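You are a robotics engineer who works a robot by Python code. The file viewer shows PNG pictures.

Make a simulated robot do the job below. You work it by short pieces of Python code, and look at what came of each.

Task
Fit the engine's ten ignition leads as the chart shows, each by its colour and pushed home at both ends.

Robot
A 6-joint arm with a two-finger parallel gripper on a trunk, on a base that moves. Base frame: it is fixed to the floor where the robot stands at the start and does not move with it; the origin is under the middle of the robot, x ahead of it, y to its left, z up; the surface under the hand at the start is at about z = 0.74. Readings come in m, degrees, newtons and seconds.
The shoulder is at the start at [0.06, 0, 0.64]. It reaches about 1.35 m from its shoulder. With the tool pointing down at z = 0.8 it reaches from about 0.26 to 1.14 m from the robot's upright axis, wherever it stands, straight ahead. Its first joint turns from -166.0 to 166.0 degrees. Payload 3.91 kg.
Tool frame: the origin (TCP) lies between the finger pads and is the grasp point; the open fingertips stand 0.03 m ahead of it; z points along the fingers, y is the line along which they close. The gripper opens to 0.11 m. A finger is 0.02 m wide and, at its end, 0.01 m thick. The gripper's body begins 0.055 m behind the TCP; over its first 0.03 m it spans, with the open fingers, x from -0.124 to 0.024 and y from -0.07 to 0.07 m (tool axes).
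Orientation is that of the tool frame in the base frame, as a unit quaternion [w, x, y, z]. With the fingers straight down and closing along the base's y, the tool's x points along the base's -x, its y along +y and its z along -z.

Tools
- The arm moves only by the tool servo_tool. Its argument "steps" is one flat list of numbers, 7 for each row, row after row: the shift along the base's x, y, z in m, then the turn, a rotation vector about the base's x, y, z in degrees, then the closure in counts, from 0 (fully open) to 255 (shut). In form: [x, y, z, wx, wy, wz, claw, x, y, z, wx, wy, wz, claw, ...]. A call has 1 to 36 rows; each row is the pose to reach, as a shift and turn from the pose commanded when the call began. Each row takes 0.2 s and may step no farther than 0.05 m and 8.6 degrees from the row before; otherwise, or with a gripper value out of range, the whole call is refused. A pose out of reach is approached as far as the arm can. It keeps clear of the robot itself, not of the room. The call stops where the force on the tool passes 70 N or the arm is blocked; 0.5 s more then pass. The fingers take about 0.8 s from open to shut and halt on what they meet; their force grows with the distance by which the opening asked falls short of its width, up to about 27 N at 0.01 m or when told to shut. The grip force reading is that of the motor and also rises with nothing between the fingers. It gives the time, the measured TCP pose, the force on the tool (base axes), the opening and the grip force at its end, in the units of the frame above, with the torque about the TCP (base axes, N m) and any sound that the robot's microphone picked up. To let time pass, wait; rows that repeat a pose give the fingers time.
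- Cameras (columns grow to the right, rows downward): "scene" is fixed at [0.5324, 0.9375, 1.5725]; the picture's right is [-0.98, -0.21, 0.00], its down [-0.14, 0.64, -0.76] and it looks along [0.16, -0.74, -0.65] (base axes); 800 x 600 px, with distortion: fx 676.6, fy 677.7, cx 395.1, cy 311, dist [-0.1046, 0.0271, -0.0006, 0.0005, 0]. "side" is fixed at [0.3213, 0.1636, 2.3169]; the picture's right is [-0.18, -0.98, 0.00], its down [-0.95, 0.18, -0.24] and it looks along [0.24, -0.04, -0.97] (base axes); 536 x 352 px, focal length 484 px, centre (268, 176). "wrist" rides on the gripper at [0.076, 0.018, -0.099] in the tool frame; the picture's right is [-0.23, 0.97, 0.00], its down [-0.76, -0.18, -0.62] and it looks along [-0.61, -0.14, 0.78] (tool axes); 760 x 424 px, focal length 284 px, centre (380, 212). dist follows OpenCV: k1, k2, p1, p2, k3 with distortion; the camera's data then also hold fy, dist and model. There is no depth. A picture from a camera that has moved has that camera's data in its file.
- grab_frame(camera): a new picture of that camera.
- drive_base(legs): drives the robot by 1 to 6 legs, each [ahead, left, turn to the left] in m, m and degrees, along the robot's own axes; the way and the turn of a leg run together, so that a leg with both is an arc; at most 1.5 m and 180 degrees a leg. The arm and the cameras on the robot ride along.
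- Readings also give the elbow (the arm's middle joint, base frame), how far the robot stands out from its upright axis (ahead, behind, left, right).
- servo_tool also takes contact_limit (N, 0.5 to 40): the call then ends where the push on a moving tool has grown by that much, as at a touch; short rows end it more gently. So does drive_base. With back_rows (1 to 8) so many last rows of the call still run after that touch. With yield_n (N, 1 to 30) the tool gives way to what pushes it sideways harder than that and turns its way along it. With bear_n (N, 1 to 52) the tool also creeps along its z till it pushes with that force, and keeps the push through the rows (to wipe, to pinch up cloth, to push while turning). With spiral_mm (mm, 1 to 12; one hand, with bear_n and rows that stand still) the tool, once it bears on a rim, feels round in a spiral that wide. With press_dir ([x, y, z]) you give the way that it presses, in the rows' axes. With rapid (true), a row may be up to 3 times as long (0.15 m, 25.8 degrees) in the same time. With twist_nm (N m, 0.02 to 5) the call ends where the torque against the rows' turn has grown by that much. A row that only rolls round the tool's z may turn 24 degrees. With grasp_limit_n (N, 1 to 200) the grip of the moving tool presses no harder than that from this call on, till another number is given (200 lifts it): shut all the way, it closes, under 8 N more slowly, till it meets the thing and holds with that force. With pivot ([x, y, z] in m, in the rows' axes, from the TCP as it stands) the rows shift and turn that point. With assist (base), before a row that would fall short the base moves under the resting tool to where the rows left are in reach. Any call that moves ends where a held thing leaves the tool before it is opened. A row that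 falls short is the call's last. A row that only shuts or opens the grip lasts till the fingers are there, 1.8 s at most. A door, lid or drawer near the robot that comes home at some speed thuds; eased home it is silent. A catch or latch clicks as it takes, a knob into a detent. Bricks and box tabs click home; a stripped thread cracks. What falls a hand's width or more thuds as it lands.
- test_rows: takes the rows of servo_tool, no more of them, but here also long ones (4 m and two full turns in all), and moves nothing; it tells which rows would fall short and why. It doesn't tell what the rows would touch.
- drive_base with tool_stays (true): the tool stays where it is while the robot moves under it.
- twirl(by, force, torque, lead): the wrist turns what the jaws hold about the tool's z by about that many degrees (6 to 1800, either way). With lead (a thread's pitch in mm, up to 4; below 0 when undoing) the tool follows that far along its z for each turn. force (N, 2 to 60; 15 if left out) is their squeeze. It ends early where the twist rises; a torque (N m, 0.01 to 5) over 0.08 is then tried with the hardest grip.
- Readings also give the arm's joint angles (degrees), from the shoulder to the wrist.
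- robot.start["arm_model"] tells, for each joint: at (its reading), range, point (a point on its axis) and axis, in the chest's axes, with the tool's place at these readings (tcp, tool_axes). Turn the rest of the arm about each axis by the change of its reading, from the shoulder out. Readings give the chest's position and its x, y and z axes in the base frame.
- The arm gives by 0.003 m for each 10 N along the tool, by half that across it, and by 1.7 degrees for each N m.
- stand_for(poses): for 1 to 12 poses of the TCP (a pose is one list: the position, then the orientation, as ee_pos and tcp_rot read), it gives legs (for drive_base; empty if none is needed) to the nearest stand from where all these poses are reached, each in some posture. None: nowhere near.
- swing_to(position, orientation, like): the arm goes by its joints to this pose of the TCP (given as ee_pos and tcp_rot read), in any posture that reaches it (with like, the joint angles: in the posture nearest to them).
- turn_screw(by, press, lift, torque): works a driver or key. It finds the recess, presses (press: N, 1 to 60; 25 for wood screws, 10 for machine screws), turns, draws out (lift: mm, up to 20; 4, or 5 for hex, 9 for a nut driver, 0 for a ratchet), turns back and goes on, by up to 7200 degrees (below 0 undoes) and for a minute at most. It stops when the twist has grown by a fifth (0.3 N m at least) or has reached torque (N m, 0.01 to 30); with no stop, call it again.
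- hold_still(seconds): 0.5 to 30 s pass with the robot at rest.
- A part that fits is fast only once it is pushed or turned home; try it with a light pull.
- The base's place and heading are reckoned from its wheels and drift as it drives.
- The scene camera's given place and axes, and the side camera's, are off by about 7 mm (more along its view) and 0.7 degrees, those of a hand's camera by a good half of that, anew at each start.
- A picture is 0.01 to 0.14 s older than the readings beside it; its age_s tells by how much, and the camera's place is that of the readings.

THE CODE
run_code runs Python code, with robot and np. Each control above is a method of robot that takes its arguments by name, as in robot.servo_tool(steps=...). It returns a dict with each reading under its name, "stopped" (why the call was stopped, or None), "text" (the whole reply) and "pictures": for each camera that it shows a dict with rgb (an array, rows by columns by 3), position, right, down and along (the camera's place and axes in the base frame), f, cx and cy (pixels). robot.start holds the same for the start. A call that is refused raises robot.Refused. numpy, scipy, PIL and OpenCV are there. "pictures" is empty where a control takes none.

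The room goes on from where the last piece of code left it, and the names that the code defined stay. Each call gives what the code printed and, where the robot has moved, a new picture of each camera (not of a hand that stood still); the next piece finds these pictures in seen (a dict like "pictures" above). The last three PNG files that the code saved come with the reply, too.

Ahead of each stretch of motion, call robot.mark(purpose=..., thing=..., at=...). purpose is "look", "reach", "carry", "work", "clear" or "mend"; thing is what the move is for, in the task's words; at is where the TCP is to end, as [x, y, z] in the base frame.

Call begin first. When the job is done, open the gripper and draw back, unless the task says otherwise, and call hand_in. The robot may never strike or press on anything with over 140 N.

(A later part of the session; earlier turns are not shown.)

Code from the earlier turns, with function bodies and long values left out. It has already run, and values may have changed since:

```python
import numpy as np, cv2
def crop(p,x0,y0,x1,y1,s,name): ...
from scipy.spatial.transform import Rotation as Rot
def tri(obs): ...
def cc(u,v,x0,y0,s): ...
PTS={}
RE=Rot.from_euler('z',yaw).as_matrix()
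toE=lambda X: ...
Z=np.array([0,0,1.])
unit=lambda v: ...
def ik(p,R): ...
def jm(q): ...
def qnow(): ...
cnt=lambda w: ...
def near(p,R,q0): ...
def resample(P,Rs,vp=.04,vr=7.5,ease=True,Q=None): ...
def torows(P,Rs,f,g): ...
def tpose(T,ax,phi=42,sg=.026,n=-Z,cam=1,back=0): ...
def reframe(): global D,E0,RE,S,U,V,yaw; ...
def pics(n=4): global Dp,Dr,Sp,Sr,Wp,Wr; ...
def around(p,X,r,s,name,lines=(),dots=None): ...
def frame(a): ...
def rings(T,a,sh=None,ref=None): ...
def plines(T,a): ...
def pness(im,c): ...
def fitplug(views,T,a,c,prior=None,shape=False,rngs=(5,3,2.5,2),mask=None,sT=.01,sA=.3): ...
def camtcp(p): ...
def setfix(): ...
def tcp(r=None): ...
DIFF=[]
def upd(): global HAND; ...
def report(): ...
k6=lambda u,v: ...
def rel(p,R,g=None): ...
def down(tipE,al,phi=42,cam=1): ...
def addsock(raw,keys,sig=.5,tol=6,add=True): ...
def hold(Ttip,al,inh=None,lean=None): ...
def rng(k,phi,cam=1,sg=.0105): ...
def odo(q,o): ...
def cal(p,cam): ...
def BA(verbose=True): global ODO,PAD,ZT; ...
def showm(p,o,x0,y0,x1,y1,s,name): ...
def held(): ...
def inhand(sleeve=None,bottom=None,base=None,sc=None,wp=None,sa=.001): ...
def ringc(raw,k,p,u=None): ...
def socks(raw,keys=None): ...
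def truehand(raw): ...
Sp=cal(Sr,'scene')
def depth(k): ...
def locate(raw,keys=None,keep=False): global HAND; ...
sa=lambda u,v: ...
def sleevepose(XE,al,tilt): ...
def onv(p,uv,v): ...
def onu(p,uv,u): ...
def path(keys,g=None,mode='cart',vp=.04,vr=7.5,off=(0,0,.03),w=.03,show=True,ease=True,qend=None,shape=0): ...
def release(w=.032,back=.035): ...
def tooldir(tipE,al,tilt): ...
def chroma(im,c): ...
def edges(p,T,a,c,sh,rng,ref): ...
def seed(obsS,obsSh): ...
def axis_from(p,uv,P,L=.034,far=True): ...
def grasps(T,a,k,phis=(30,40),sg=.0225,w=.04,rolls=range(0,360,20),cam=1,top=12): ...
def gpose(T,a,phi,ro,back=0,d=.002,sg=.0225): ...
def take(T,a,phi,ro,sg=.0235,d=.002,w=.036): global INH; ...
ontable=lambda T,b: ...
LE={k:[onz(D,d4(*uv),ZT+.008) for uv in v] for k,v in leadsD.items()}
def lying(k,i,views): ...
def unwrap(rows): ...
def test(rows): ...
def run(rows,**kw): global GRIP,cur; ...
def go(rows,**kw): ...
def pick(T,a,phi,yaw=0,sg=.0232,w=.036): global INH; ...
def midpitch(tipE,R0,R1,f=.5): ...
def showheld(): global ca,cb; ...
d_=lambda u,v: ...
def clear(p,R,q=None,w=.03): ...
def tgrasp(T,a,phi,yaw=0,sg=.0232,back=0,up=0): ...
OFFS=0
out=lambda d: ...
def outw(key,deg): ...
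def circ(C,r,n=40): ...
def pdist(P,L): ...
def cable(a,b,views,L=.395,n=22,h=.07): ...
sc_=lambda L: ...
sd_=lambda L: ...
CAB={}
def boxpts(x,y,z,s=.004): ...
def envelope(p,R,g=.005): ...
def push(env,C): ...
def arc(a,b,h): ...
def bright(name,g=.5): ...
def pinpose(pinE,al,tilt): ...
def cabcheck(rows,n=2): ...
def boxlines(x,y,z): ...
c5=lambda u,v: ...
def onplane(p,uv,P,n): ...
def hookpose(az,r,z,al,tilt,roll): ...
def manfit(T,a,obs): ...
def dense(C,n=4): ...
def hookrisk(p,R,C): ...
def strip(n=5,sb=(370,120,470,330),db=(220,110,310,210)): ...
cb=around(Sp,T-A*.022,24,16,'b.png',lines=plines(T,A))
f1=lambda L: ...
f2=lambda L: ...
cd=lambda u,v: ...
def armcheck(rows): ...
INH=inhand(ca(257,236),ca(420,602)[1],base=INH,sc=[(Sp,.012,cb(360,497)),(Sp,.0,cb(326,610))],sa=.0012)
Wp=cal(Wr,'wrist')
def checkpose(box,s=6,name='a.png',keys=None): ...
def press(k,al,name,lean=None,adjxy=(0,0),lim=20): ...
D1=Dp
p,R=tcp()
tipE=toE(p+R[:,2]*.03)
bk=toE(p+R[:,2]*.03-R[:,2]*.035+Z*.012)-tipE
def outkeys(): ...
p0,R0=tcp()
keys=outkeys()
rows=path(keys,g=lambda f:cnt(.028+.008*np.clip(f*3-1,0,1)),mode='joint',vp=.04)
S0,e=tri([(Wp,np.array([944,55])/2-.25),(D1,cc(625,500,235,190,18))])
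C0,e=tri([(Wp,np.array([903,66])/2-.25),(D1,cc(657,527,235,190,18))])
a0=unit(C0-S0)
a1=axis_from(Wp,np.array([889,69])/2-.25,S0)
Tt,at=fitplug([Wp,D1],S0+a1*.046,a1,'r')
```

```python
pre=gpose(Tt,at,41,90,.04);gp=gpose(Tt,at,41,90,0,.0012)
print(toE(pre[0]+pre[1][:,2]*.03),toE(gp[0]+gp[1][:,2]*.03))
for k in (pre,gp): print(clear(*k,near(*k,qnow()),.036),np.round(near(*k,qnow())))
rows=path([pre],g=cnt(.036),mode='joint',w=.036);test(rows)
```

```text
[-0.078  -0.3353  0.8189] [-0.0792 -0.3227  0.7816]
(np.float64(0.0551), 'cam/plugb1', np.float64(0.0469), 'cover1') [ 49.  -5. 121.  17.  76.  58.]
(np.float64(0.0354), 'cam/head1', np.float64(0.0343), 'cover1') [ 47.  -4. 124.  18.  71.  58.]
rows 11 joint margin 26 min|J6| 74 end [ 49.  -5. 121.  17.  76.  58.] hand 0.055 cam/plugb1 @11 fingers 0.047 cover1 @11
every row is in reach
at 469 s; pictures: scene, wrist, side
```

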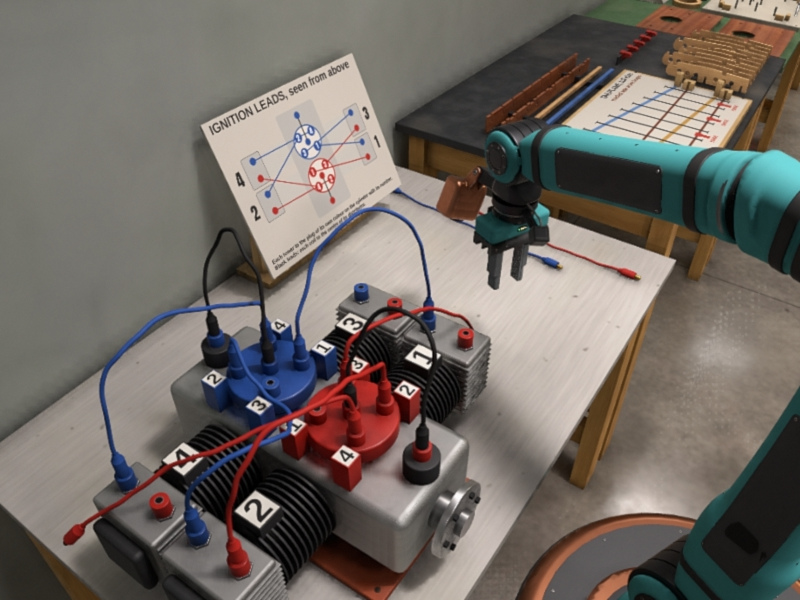

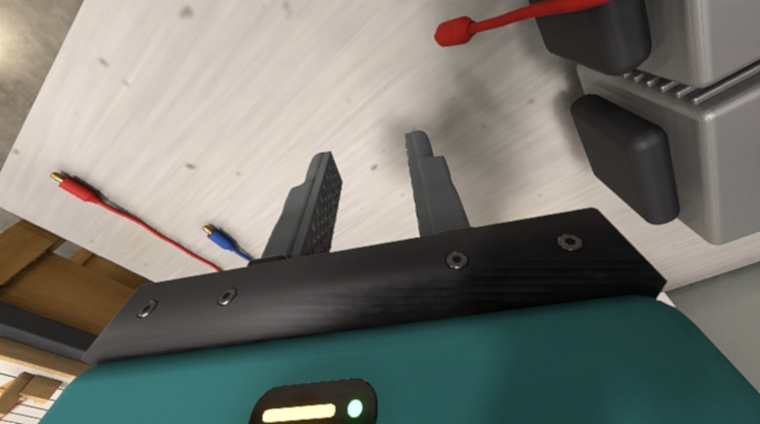

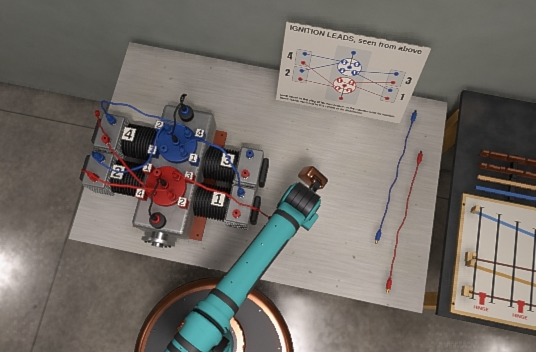

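```python
robot.mark(purpose='reach',thing='the free plug of the red lead of tower 3',at=[float(x) for x in gp[0]])
W1=Wp
run(rows);pics(3)
Tt,at=fitplug([Wp,W1,D1],Tt,at,'r')
around(Wp,Tt-at*.025,36,12,'a.png',lines=plines(Tt,at));around(W1,Tt-at*.025,30,14,'b.png',lines=plines(Tt,at))
```

```text
t 471.8 tip(E) [-0.0798 -0.3353  0.8191] F [0.5, 1.0, -0.2] T [0.01, -0.01, -0.06] w 0.0363 gf 0.0 q [ 49.   -5.7 120.9  17.1  76.1  58.2] stopped None []
   miss mm [-1.6  0.6  0.2] deg [ 0.3  0.2 -0.2]
fit n [65, 57, 16] rms px 0.56 tip [-0.0813 -0.331   0.7684] axis [-0.0138 -0.3111 -0.9503] 
a.png crop 336 96 12
b.png crop 424 2 14
at 472 s; pictures: scene, wrist, side, a.png, b.png
```

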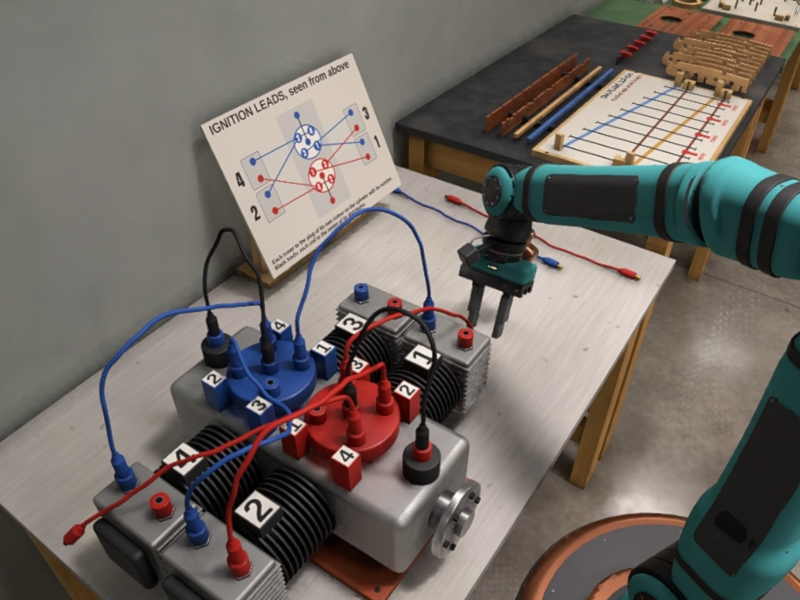

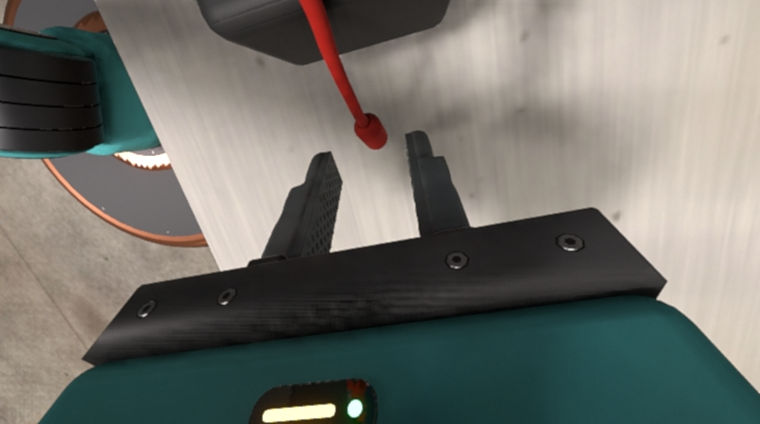

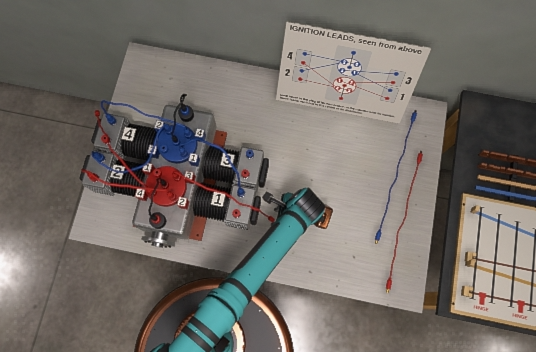

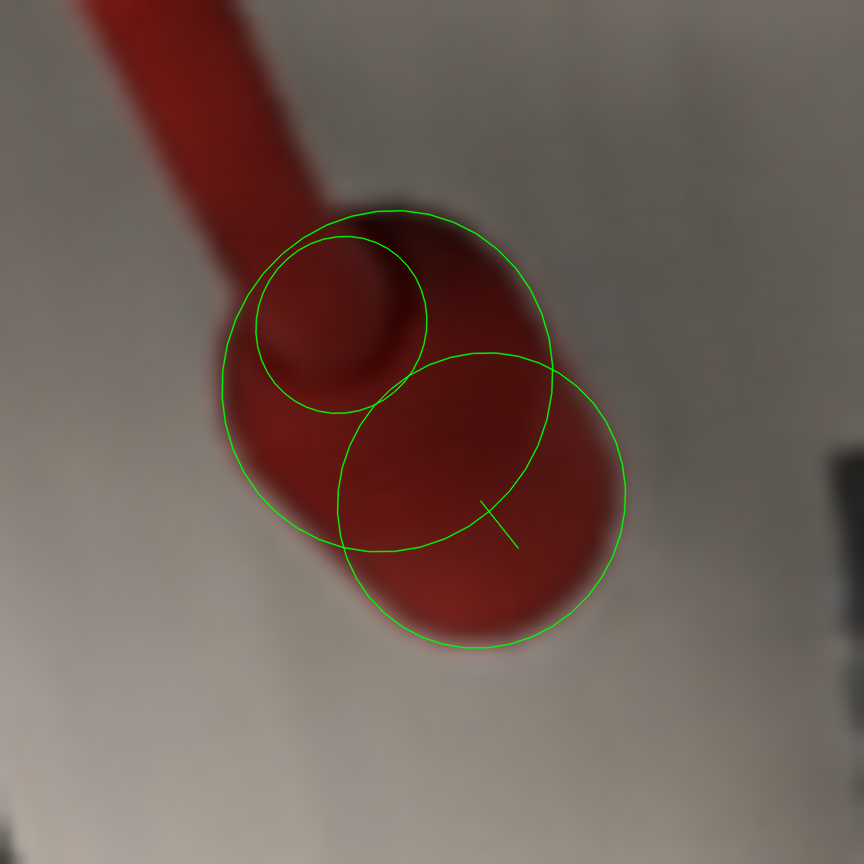

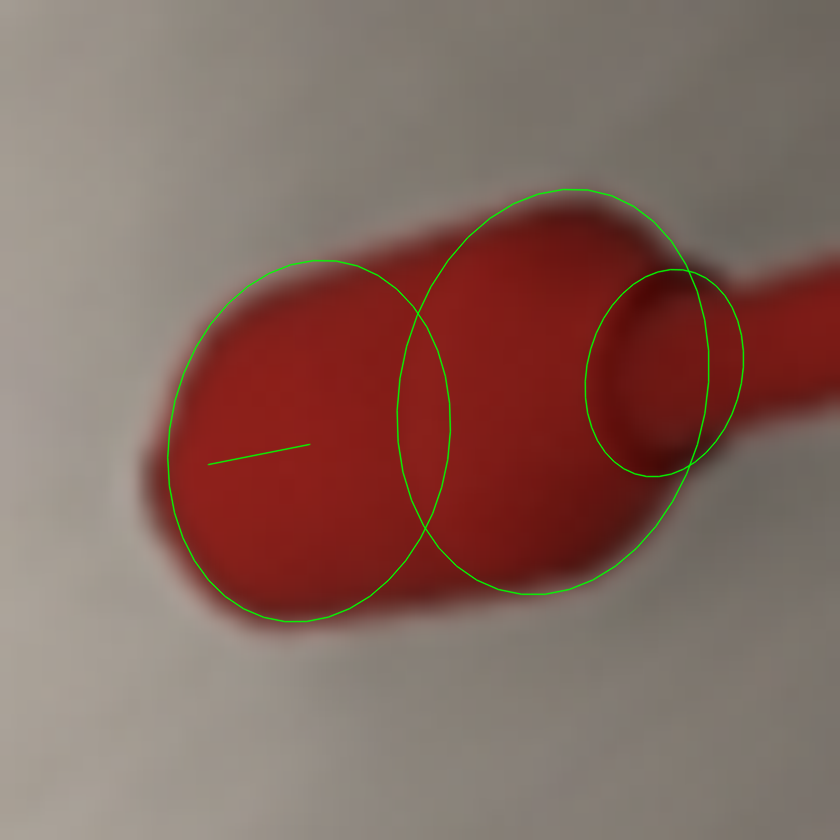

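```python
for v in ([Wp],[W1],[Wp,Dp],[Wp,W1]):
    T_,a_=fitplug(v,Tt,at,'r');print('   centre',toE(T_-a_*.027))
print(toE(Wp['position']),toE(W1['position']))
T_,a_=fitplug([Wp],Tt,at,'r')
around(Wp,T_-a_*.025,30,14,'a.png',lines=plines(T_,a_));bright('a.png',.6)
print(np.round(np.array(DIFF[-3:]),2))
```

```text
fit n [64] rms px 0.16 tip [-0.0823 -0.3321  0.7612] axis [ 0.0047 -0.3556 -0.9346] 
   centre [-0.0824 -0.3225  0.7865]
fit n [56] rms px 0.21 tip [-0.0799 -0.3322  0.7608] axis [-0.0343 -0.3734 -0.927 ] 
   centre [-0.079  -0.3221  0.7858]
fit n [66, 15] rms px 0.45 tip [-0.0821 -0.3316  0.7637] axis [-0.004  -0.3396 -0.9406] 
   centre [-0.082  -0.3224  0.789 ]
fit n [66, 57] rms px 0.62 tip [-0.0812 -0.3311  0.7684] axis [-0.0124 -0.3122 -0.9499] 
   centre [-0.0809 -0.3226  0.7941]
[-0.054  -0.3156  0.9652] [-0.1315 -0.348   1.0168]
fit n [64] rms px 0.16 tip [-0.0823 -0.3321  0.7612] axis [ 0.0047 -0.3556 -0.9346] 
a.png crop 341 102 14
[[ 1.05  0.64 -1.62 -0.15  0.22  0.05]
 [ 2.94 -0.8  -1.41  0.16 -0.01 -0.13]
 [-0.3   0.87 -1.44  0.19  0.04 -0.12]]
at 472 s; pictures: a.png
```

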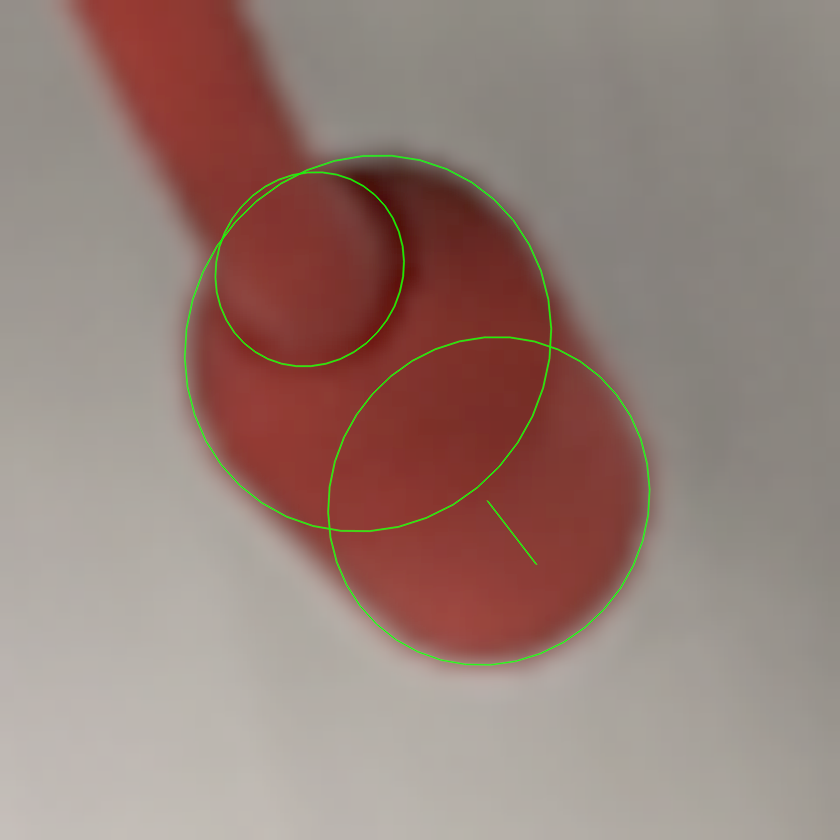

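```python
Tt,at=T_+Z*.001,a_
ca=take(Tt,at,41,90,sg=.0225,d=.0012);bright('a.png',.6)
```

```text
rows 4 joint margin 22 min|J6| 70 end [ 48.  -5. 125.  19.  70.  56.] hand 0.039 cam/head1 @4 fingers 0.035 cover1 @4
t 473.5 tip(E) [-0.082  -0.3247  0.7831] F [0.3, 0.1, 0.0] T [0.0, 0.01, 0.0] w 0.0152 gf 26.6 q [ 48.3  -5.8 125.1  18.8  70.2  56. ] stopped None []
   miss mm [-0.3 -1.5  0.4] deg [-0.4  0.2  0. ]
a.png crop 341 131 14
at 474 s; pictures: scene, wrist, side, a.png
```

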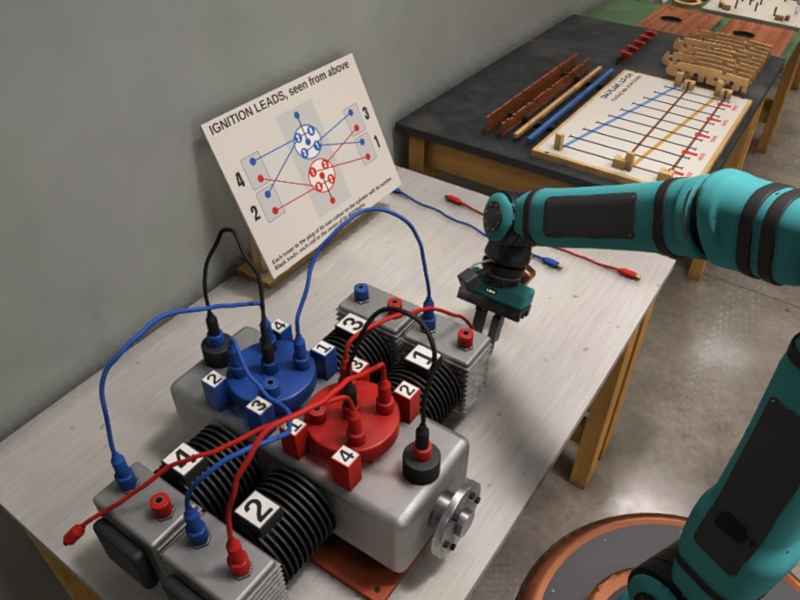

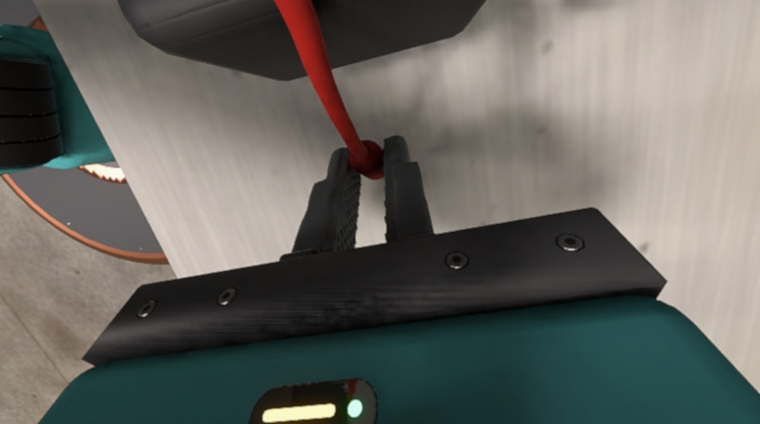

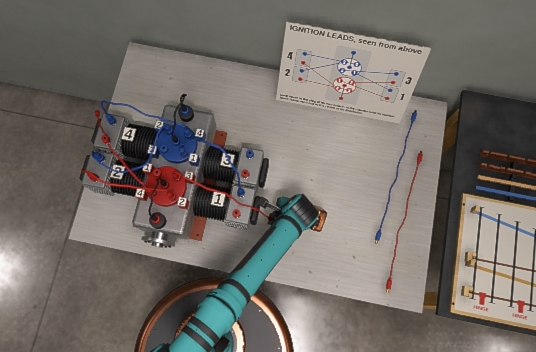

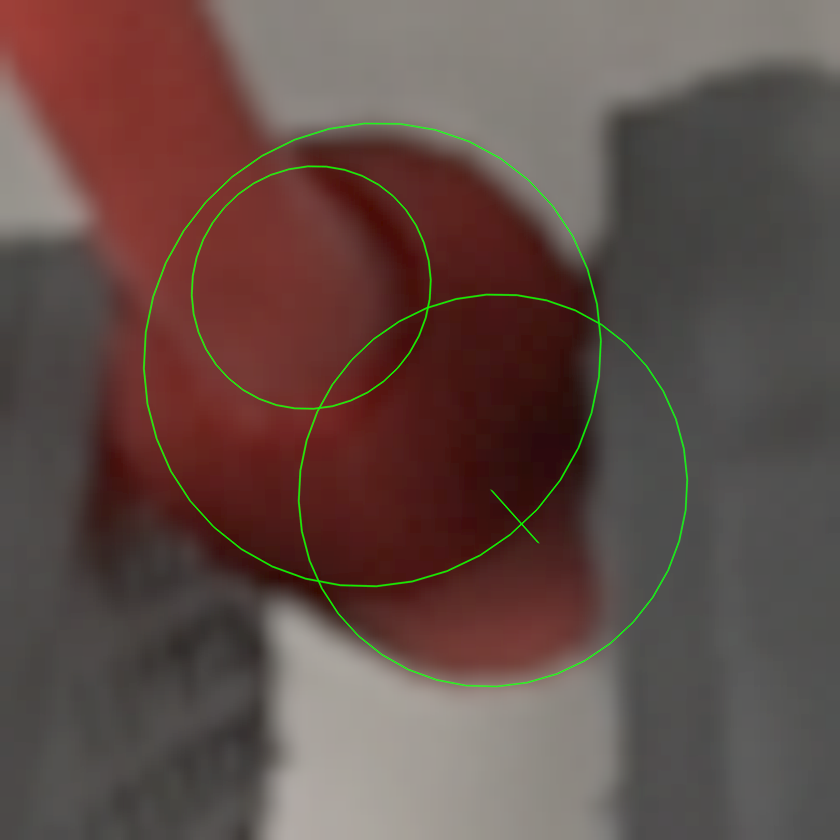

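```python
INH0=INH;INH=inhand(ca(303,316),ca(490,678)[1])
AL=97;k='r3'
keys=[pinpose([-.083,-.335,.86],90,24),pinpose([-.075,-.31,1.0],92,30),pinpose([-.045,-.275,1.085],94,36),pinpose([.005,-.255,1.085],96,40),pinpose([.022,-.235,1.0],AL,41),hold(PTS[k]+Z*.017,AL)]
rows=path(keys,vp=.03,vr=6,w=.016);test(rows);cabcheck(rows,2);armcheck(rows)
print(np.round(toE(CAB['B1']),3))
```

```text
inhand d [-0.3 -0.1] tilt 2.1 scene off [0. 0. 0.] res [ 0.6 -0.1  0. ] [-0.015   0.      0.0466] [-0.6274 -0.      0.7787]
rows 20 joint margin 7 min|J6| 72 end [ 40.   0. 105.  35.  93.  62.] hand 0.047 cam/plugb1 @1 fingers 0.033 r3 @20
every row is in reach
1 [-0.082 -0.334  0.777] 
3 [-0.083 -0.335  0.837] 
5 [-0.082 -0.332  0.896] 
7 [-0.079 -0.321  0.955] 
9 [-0.073 -0.306  1.013] 
11 [-0.06  -0.286  1.069] 
13 [-0.013 -0.262  1.085] 
15 [ 0.018 -0.245  1.051] 
17 [ 0.022 -0.234  0.993] 
19 [ 0.021 -0.223  0.942] 
20 [ 0.02  -0.221  0.931] 
forearm to cable (np.float64(0.105), 'B1', 20)
[[ 0.038 -0.03   0.978]
 [ 0.043 -0.036  0.995]
 [ 0.043 -0.046  1.011]
 [ 0.043 -0.056  1.028]
 [ 0.045 -0.066  1.044]
 [ 0.046 -0.076  1.06 ]
 [ 0.044 -0.088  1.074]
 [ 0.04  -0.103  1.085]
 [ 0.036 -0.119  1.094]
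 [ 0.031 -0.136  1.1  ]
 [ 0.025 -0.154  1.103]
 [ 0.017 -0.172  1.103]
 [ 0.006 -0.185  1.097]
 [-0.005 -0.195  1.087]
 [-0.013 -0.204  1.073]
 [-0.018 -0.212  1.058]
 [-0.024 -0.217  1.04 ]
 [-0.028 -0.218  1.022]
 [-0.032 -0.219  1.004]
 [-0.035 -0.22   0.985]
 [-0.038 -0.221  0.967]
 [-0.04  -0.221  0.948]]
at 474 s; pictures: scene, wrist, side
```

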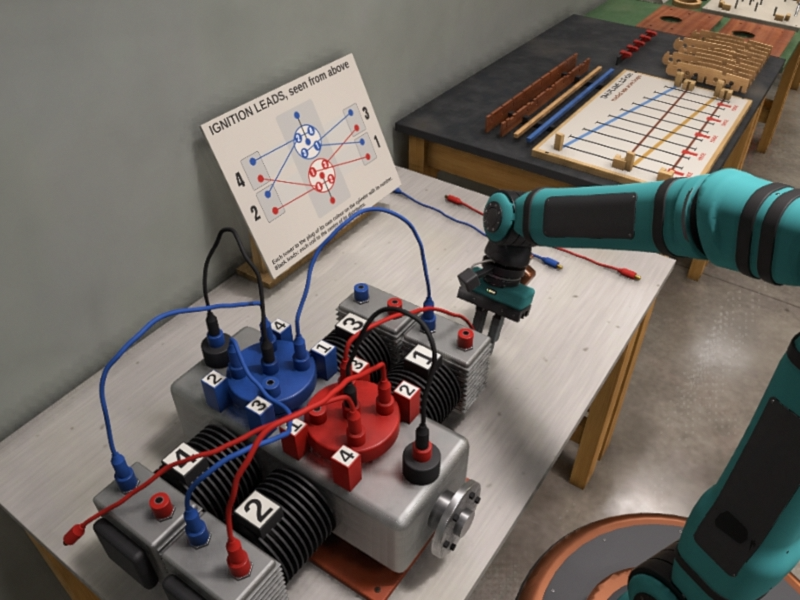

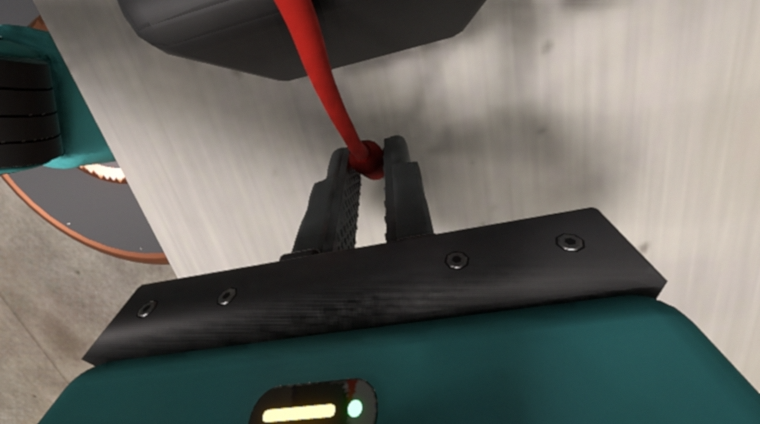

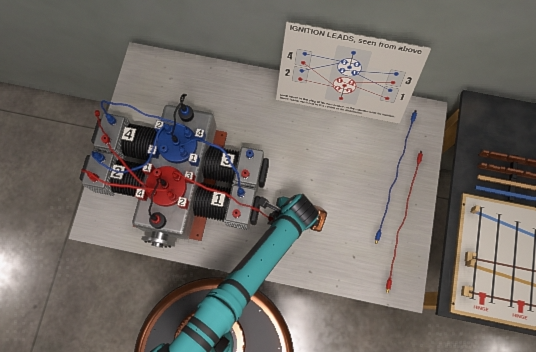

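```python
robot.mark(purpose='carry',thing="the red lead's plug to cylinder 3's red socket",at=[float(x) for x in hold(PTS[k],AL)[0]])
run(rows);pics(3);o=locate(Wr);print(list(o));Wp=cal(Wr,'wrist');depth(k);showheld();crop(Sp,150,150,550,510,3,'c.png')
```

```text
t 477.9 tip(E) [ 0.0205 -0.2195  0.9557] F [-0.7, 0.2, -0.3] T [-0.02, -0.01, -0.03] w 0.0152 gf 27.3 q [ 40.   -0.2 104.8  35.   93.2  61.8] stopped None []
   miss mm [0.7 0.2 1.9] deg [ 0.3 -0.  -0.2]
{'b3': [-0.5, 0.2], 'r1': [-0.3, -0.1]}
pose fix mm [ 0.2 -0.1  0.1] res px 0.04
['b3', 'r1']
depth -19.1 mm, off [1.  0.3]
a.png crop 341 131 12
b.png crop 362 248 12
at 478 s; pictures: scene, wrist, side, a.png, b.png, c.png
```

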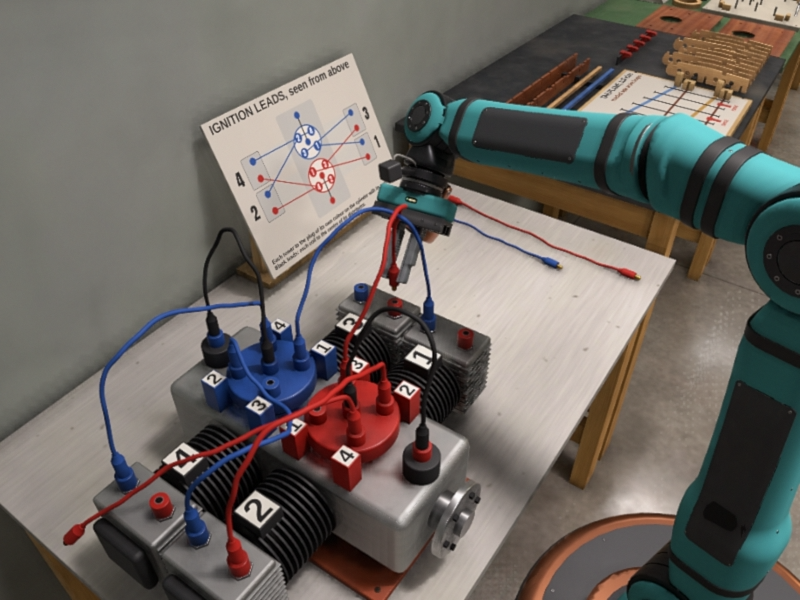

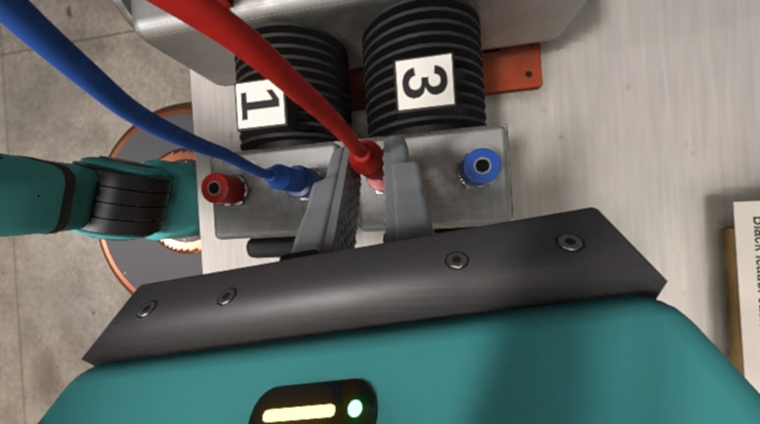

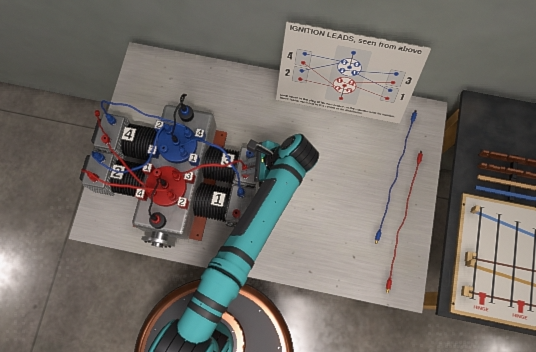

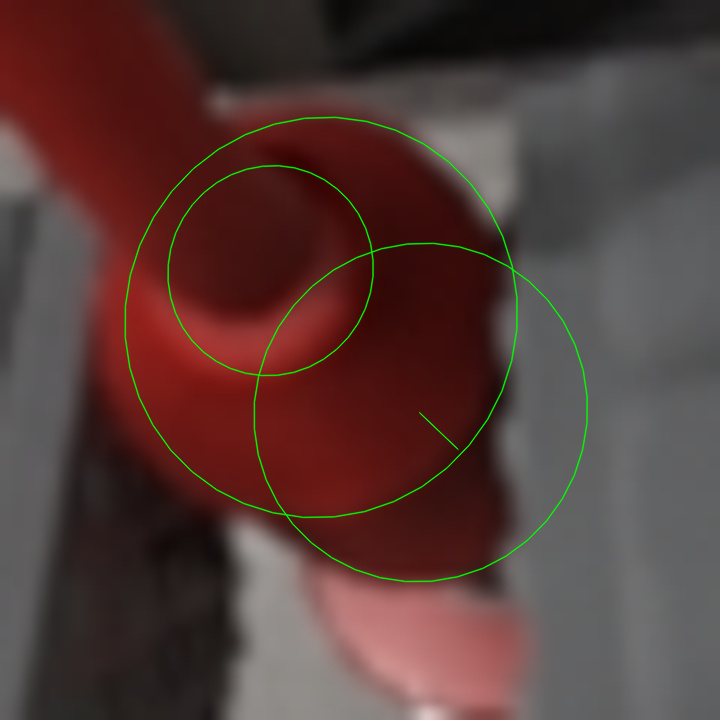

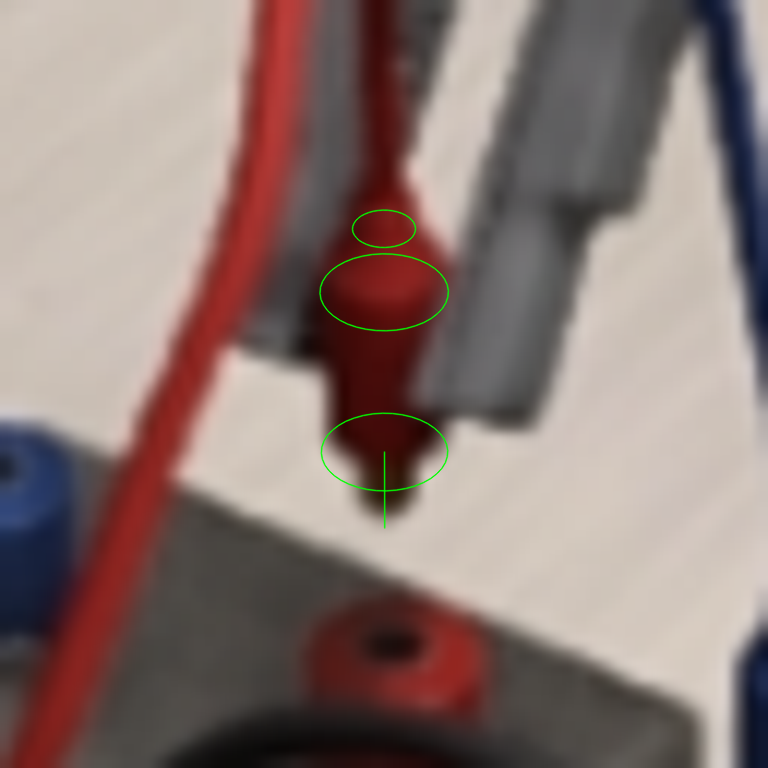

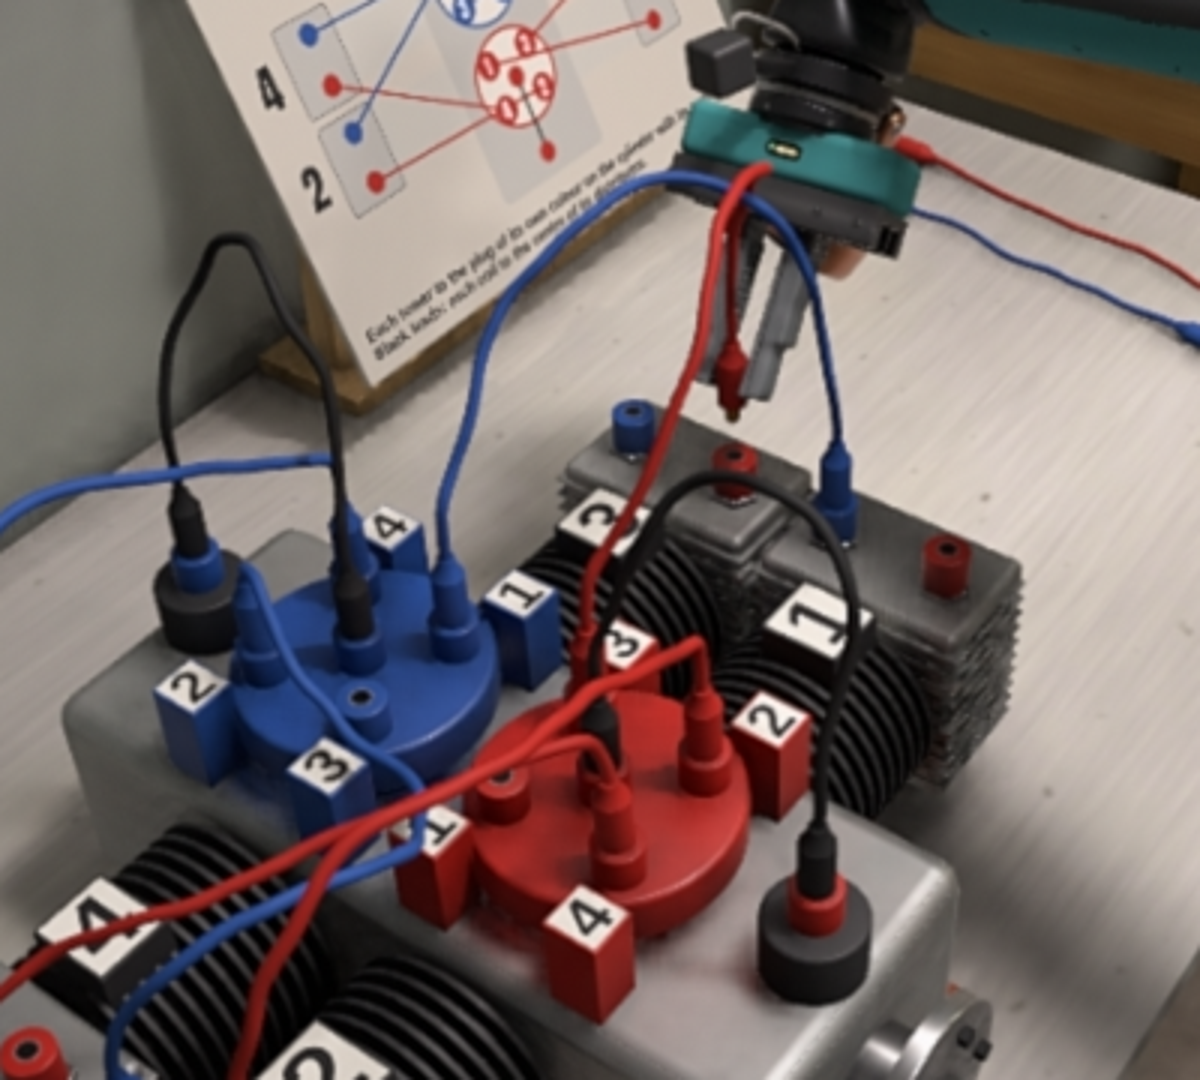

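```python
INH=inhand(ca(255,266),ca(420,581)[1],sc=[(Sp,.003,cb(386,496))]);depth(k)
press(k,AL,"red lead's plug on cylinder 3")
pics(3);crop(Sp,250,130,550,400,4,'a.png');crop(Wp,180,40,580,300,3,'b.png')
```

```text
inhand d [-0.  -0.7] tilt -0.2 scene off [ 0.2 -0.5  0.7] res [ 0.6 -0.1  0.1  0.   0.4] [-0.0147  0.      0.046 ] [-0.6305 -0.      0.7762]
depth -19.7 mm, off [1.  0.1]
t 480.6 tip(E) [ 0.0178 -0.2203  0.921 ] F [-0.1, -2.3, 13.6] T [0.22, -0.02, 0.0] w 0.0152 gf 26.8 q [ 40.1   0.4 107.8  35.1  90.3  59.6] stopped None ['heard: snap']
   miss mm [-2.2  0.5  2.9] deg [ 0.2 -0.2 -0.1]
depth 15.0 mm, off [-2.   0.6]
t 481.2 tip(E) [ 0.0198 -0.2197  0.9219] F [-2.1, -3.3, -3.8] T [-0.11, 0.04, 0.02] w 0.0152 gf 27.4 q [ 39.9   0.2 107.7  34.6  90.1  59.9] stopped None []
   miss mm [ 2.2 -0.  -5.7] deg [-0.5  0.3  0. ]
depth 14.1 mm, off [0.  0.2]
HOME
at 481 s; pictures: scene, wrist, side, a.png, b.png
```

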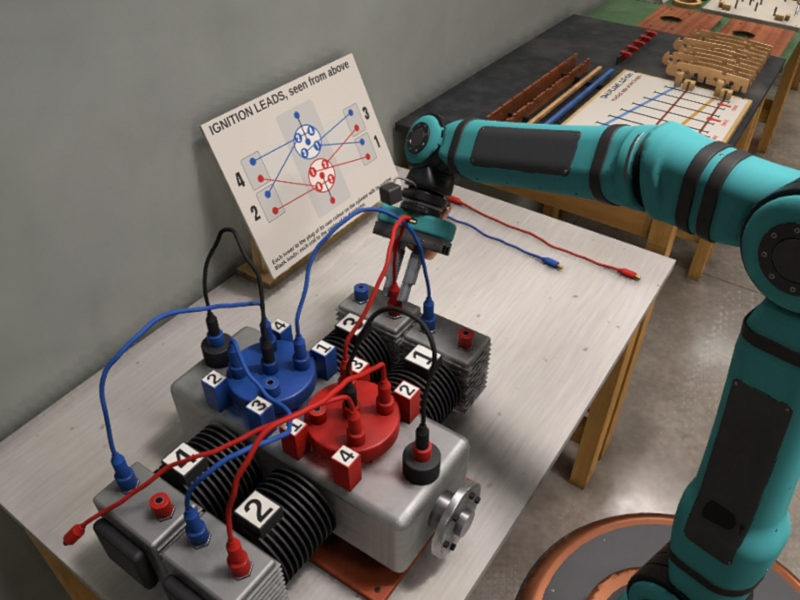

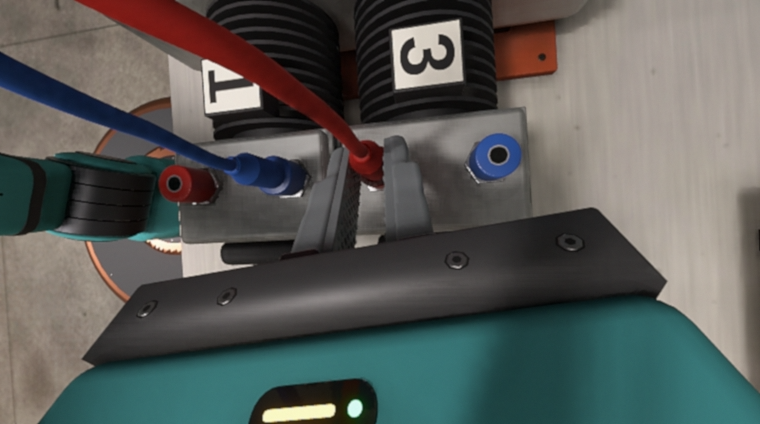

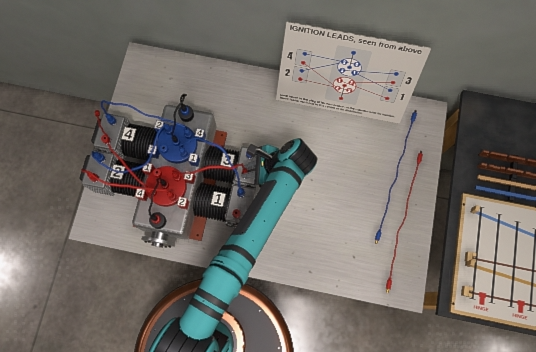

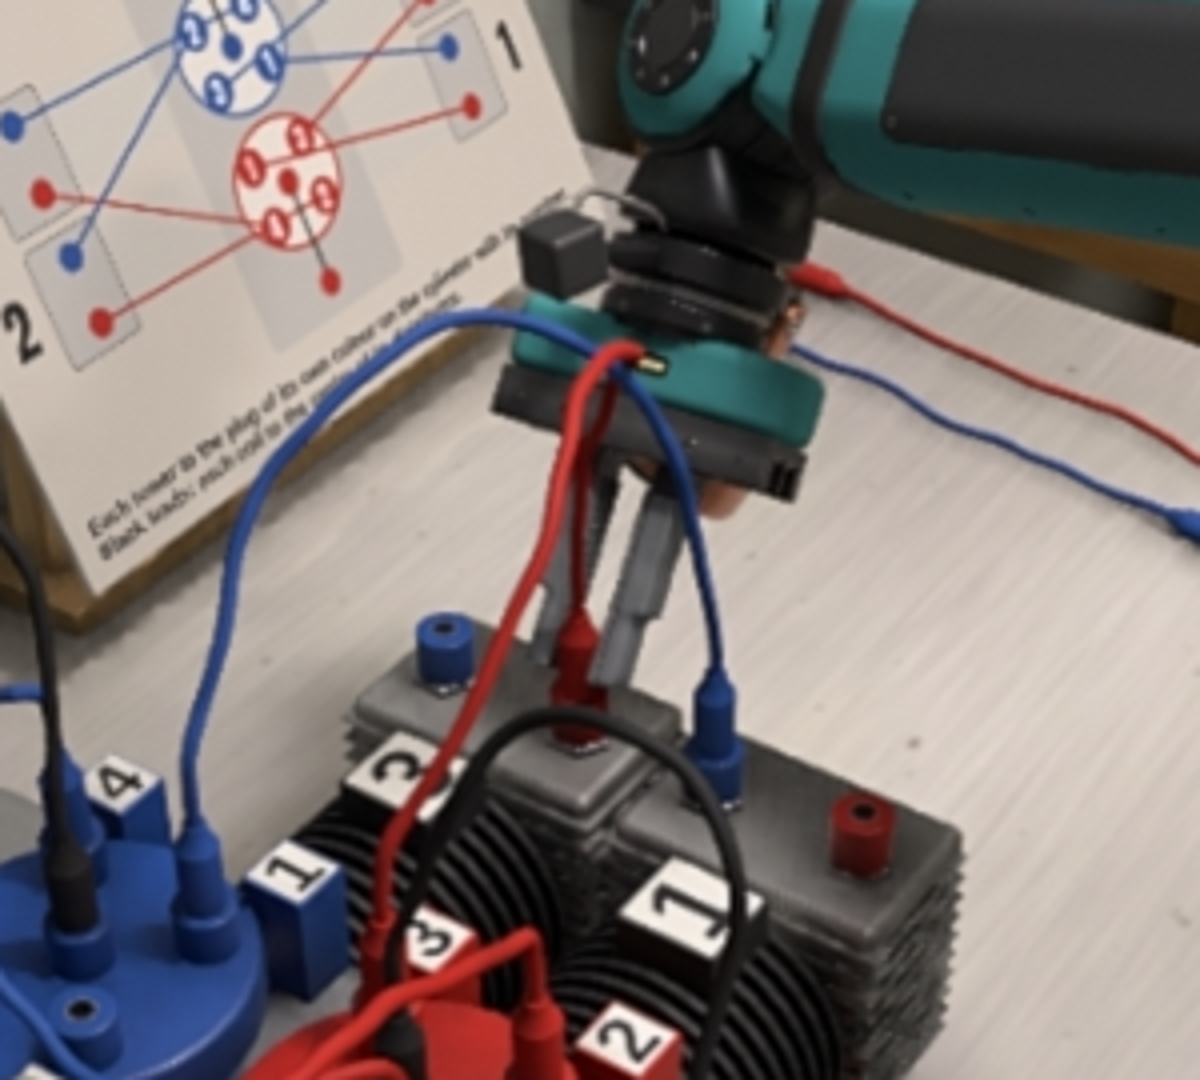

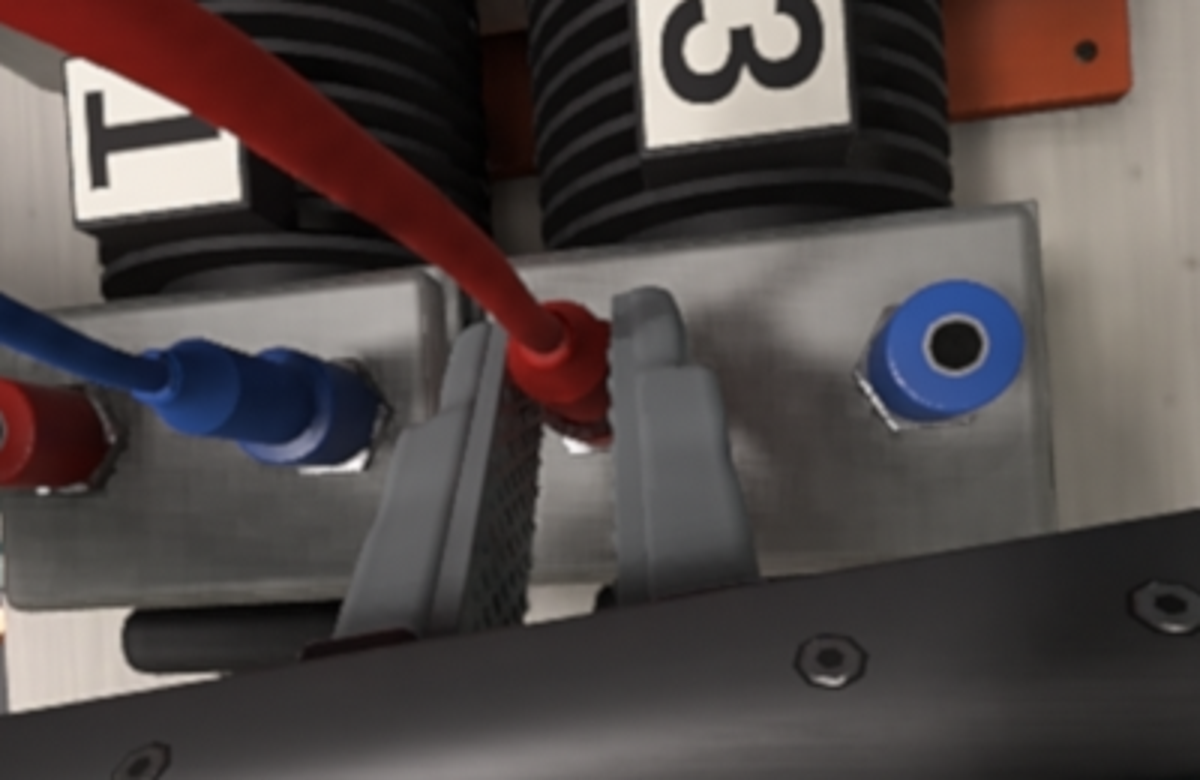

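```python
print({k:[np.round(toE(x),3) for x in v] for k,v in LE.items()})
Tb,ab=lying('bB',0,[Sp,Dp])
around(Sp,Tb-ab*.025,24,16,'a.png',lines=plines(Tb,ab));around(Dp,Tb-ab*.025,20,20,'b.png',lines=plines(Tb,ab))
for yaw in (0,10,20):
    for kk in (tgrasp(Tb,ab,42,yaw,back=.03,up=.025),tgrasp(Tb,ab,42,yaw)):
        qs=[q for q in ik(*kk) if jm(q)>0];print(yaw,[np.round(q) for q in qs],[round(jm(q)) for q in qs],clear(*kk,qs[0] if qs else None,.036))
print(OFFS)
```

```text
{'rA': [array([-0.229, -0.135,  0.748]), array([-0.228, -0.621,  0.748])], 'kA': [array([-0.12 , -0.401,  0.748]), array([-0.113, -0.817,  0.748])], 'kB': [array([-0.188, -0.579,  0.748]), array([ 0.22 , -0.562,  0.748])], 'bA': [array([-0.19 , -0.501,  0.748]), array([ 0.299, -0.503,  0.748])], 'rB': [array([-0.205, -0.339,  0.748]), array([ 0.265, -0.466,  0.748])], 'bB': [array([-0.083, -0.671,  0.748]), array([ 0.401, -0.736,  0.748])], 'rC': [array([-0.228, -0.728,  0.748]), array([ 0.249, -0.774,  0.748])], 'bC': [array([ 0.154, -0.14 ,  0.748]), array([ 0.119, -0.626,  0.748])], 'bD': [array([0.218, 0.201, 0.748]), array([ 0.21 , -0.288,  0.748])], 'rD': [array([0.332, 0.107, 0.748]), array([ 0.265, -0.377,  0.748])]}
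fit n [23, 14] rms px 0.22 tip [-0.0816 -0.6701  0.7475] axis [-0.9948  0.1019 -0.0082] 
a.png crop 526 238 16
b.png crop 358 215 20
0 [array([ 60.,  28.,  88., -24., 107., 150.]), array([  60.,   28.,   88.,  156., -107.,  -30.])] [8, 8] (np.float64(0.0606), 'cam/table', np.float64(0.0456), 'table')
0 [array([ 60.,  28.,  93., -24., 102., 152.]), array([  60.,   28.,   93.,  156., -102.,  -28.])] [13, 8] (np.float64(0.0155), 'cam/table', np.float64(0.0005), 'table')
10 [array([ 58.,  26.,  91., -29., 102., 144.]), array([  58.,   26.,   91.,  151., -102.,  -36.])] [13, 13] (np.float64(0.0606), 'cam/table', np.float64(0.0456), 'table')
10 [array([ 59.,  26.,  95., -29.,  98., 146.]), array([ 59.,  26.,  95., 151., -98., -34.])] [17, 13] (np.float64(0.0155), 'cam/table', np.float64(0.0005), 'table')
20 [array([ 56.,  24.,  94., -34.,  98., 139.]), array([ 56.,  24.,  94., 146., -98., -41.])] [17, 17] (np.float64(0.0606), 'cam/table', np.float64(0.0456), 'table')
20 [array([ 57.,  24.,  98., -34.,  93., 140.]), array([ 57.,  24.,  98., 146., -93., -40.])] [22, 18] (np.float64(0.0155), 'cam/table', np.float64(0.0005), 'table')
0
at 481 s; pictures: a.png, b.png
```

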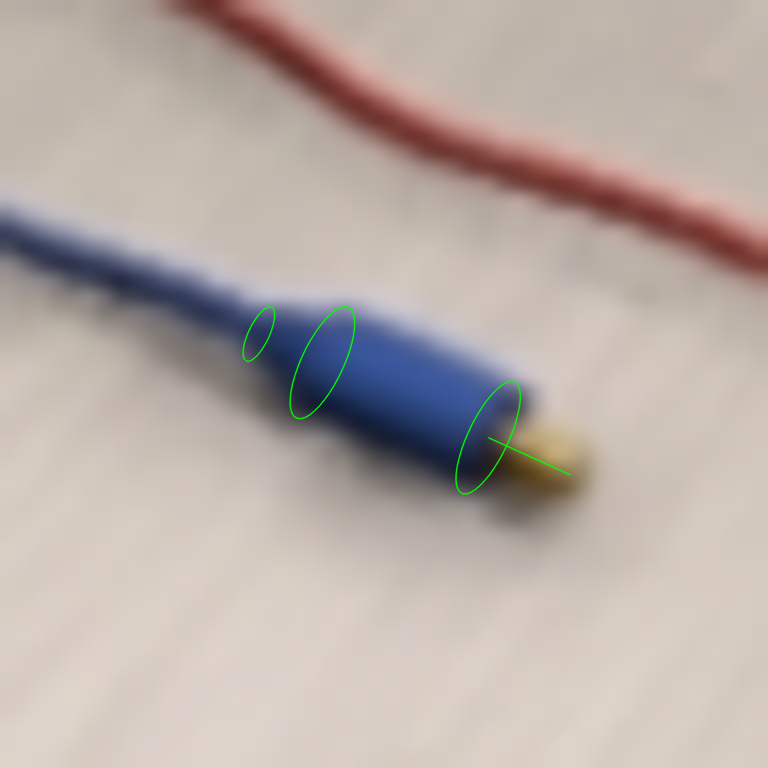

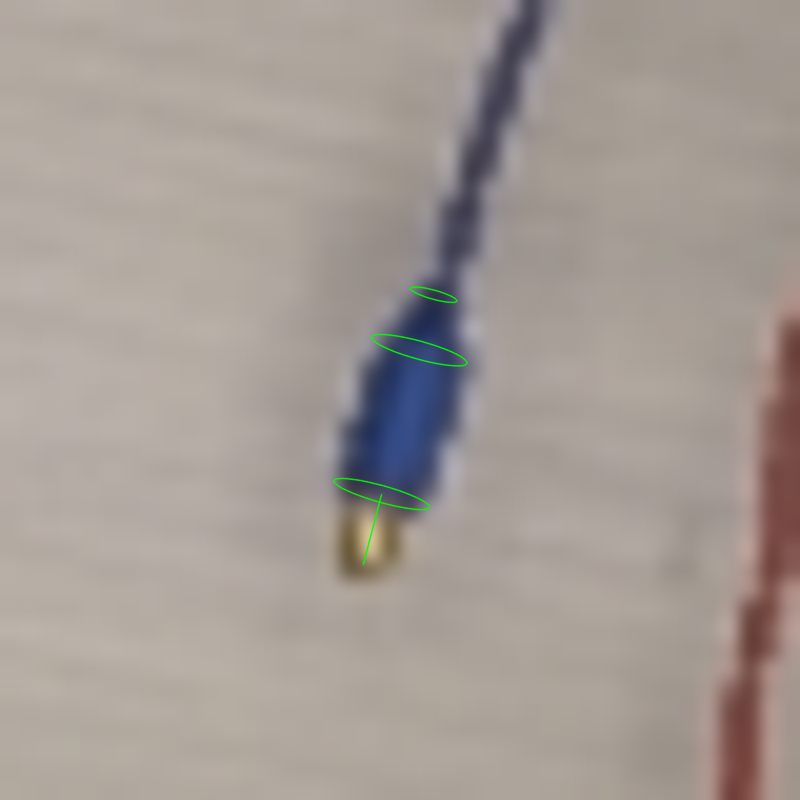

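```python
pre=tgrasp(Tb,ab,42,0,back=.03,up=.025)
kb=release(w=.03)
keys=[kb,tooldir([.005,-.40,.97],70,12),tooldir([-.03,-.60,.88],20,-30),pre]
rows=path(keys,g=lambda f:cnt(.03+.006*min(1,2*f)),mode='joint',w=.036);cabcheck(rows[:6],1)
robot.mark(purpose='reach',thing='the last blue lead',at=[float(x) for x in tgrasp(Tb,ab,42,0)[0]])
go(rows);pics(3)
T2,a2=fitplug([Wp],Tb,ab,'b',prior=ontable)
around(Wp,T2-a2*.025,45,10,'a.png',lines=plines(T2,a2));crop(Sp,150,130,550,490,3,'b.png');crop(Dp,110,90,330,260,5,'c.png')
```

```text
t 481.9 tip(E) [ 0.0187 -0.2193  0.9209] F [0.7, 0.9, -0.8] T [-0.04, 0.0, -0.01] w 0.0305 gf 0.1 q [ 39.9   0.2 107.9  34.9  89.9  59.6] stopped None []
   miss mm [-1.1  0.8  0.9] deg [ 0.1 -0.4 -0.1]
rows 21 joint margin 8 min|J6| 83 end [ 60.  28.  88. -24. 107. 150.] hand 0.061 cam/table @21 fingers 0.009 plugr3 @1
1 [ 0.02  -0.228  0.917] 
2 [ 0.022 -0.256  0.941] 
3 [ 0.02  -0.292  0.945] 
4 [ 0.016 -0.323  0.947] 
5 [ 0.012 -0.352  0.949] 
6 [ 0.007 -0.382  0.95 ] 
6 [ 0.007 -0.382  0.95 ] 
every row is in reach
t 486.6 tip(E) [-0.0371 -0.6743  0.7918] F [-0.5, -0.7, -0.2] T [0.01, -0.01, 0.0] w 0.0366 gf 0.0 q [ 59.9  27.2  88.1 -23.6 106.8 150.5] stopped None []
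   miss mm [-0.6  0.5 -1.4] deg [ 0.3 -0.  -0.3]
fit n [58] rms px 0.40 tip [-0.0835 -0.6714  0.7463] axis [-0.9899  0.1417 -0.0031] 
a.png crop 325 48 10
at 487 s; pictures: scene, wrist, side, a.png, b.png, c.png
```

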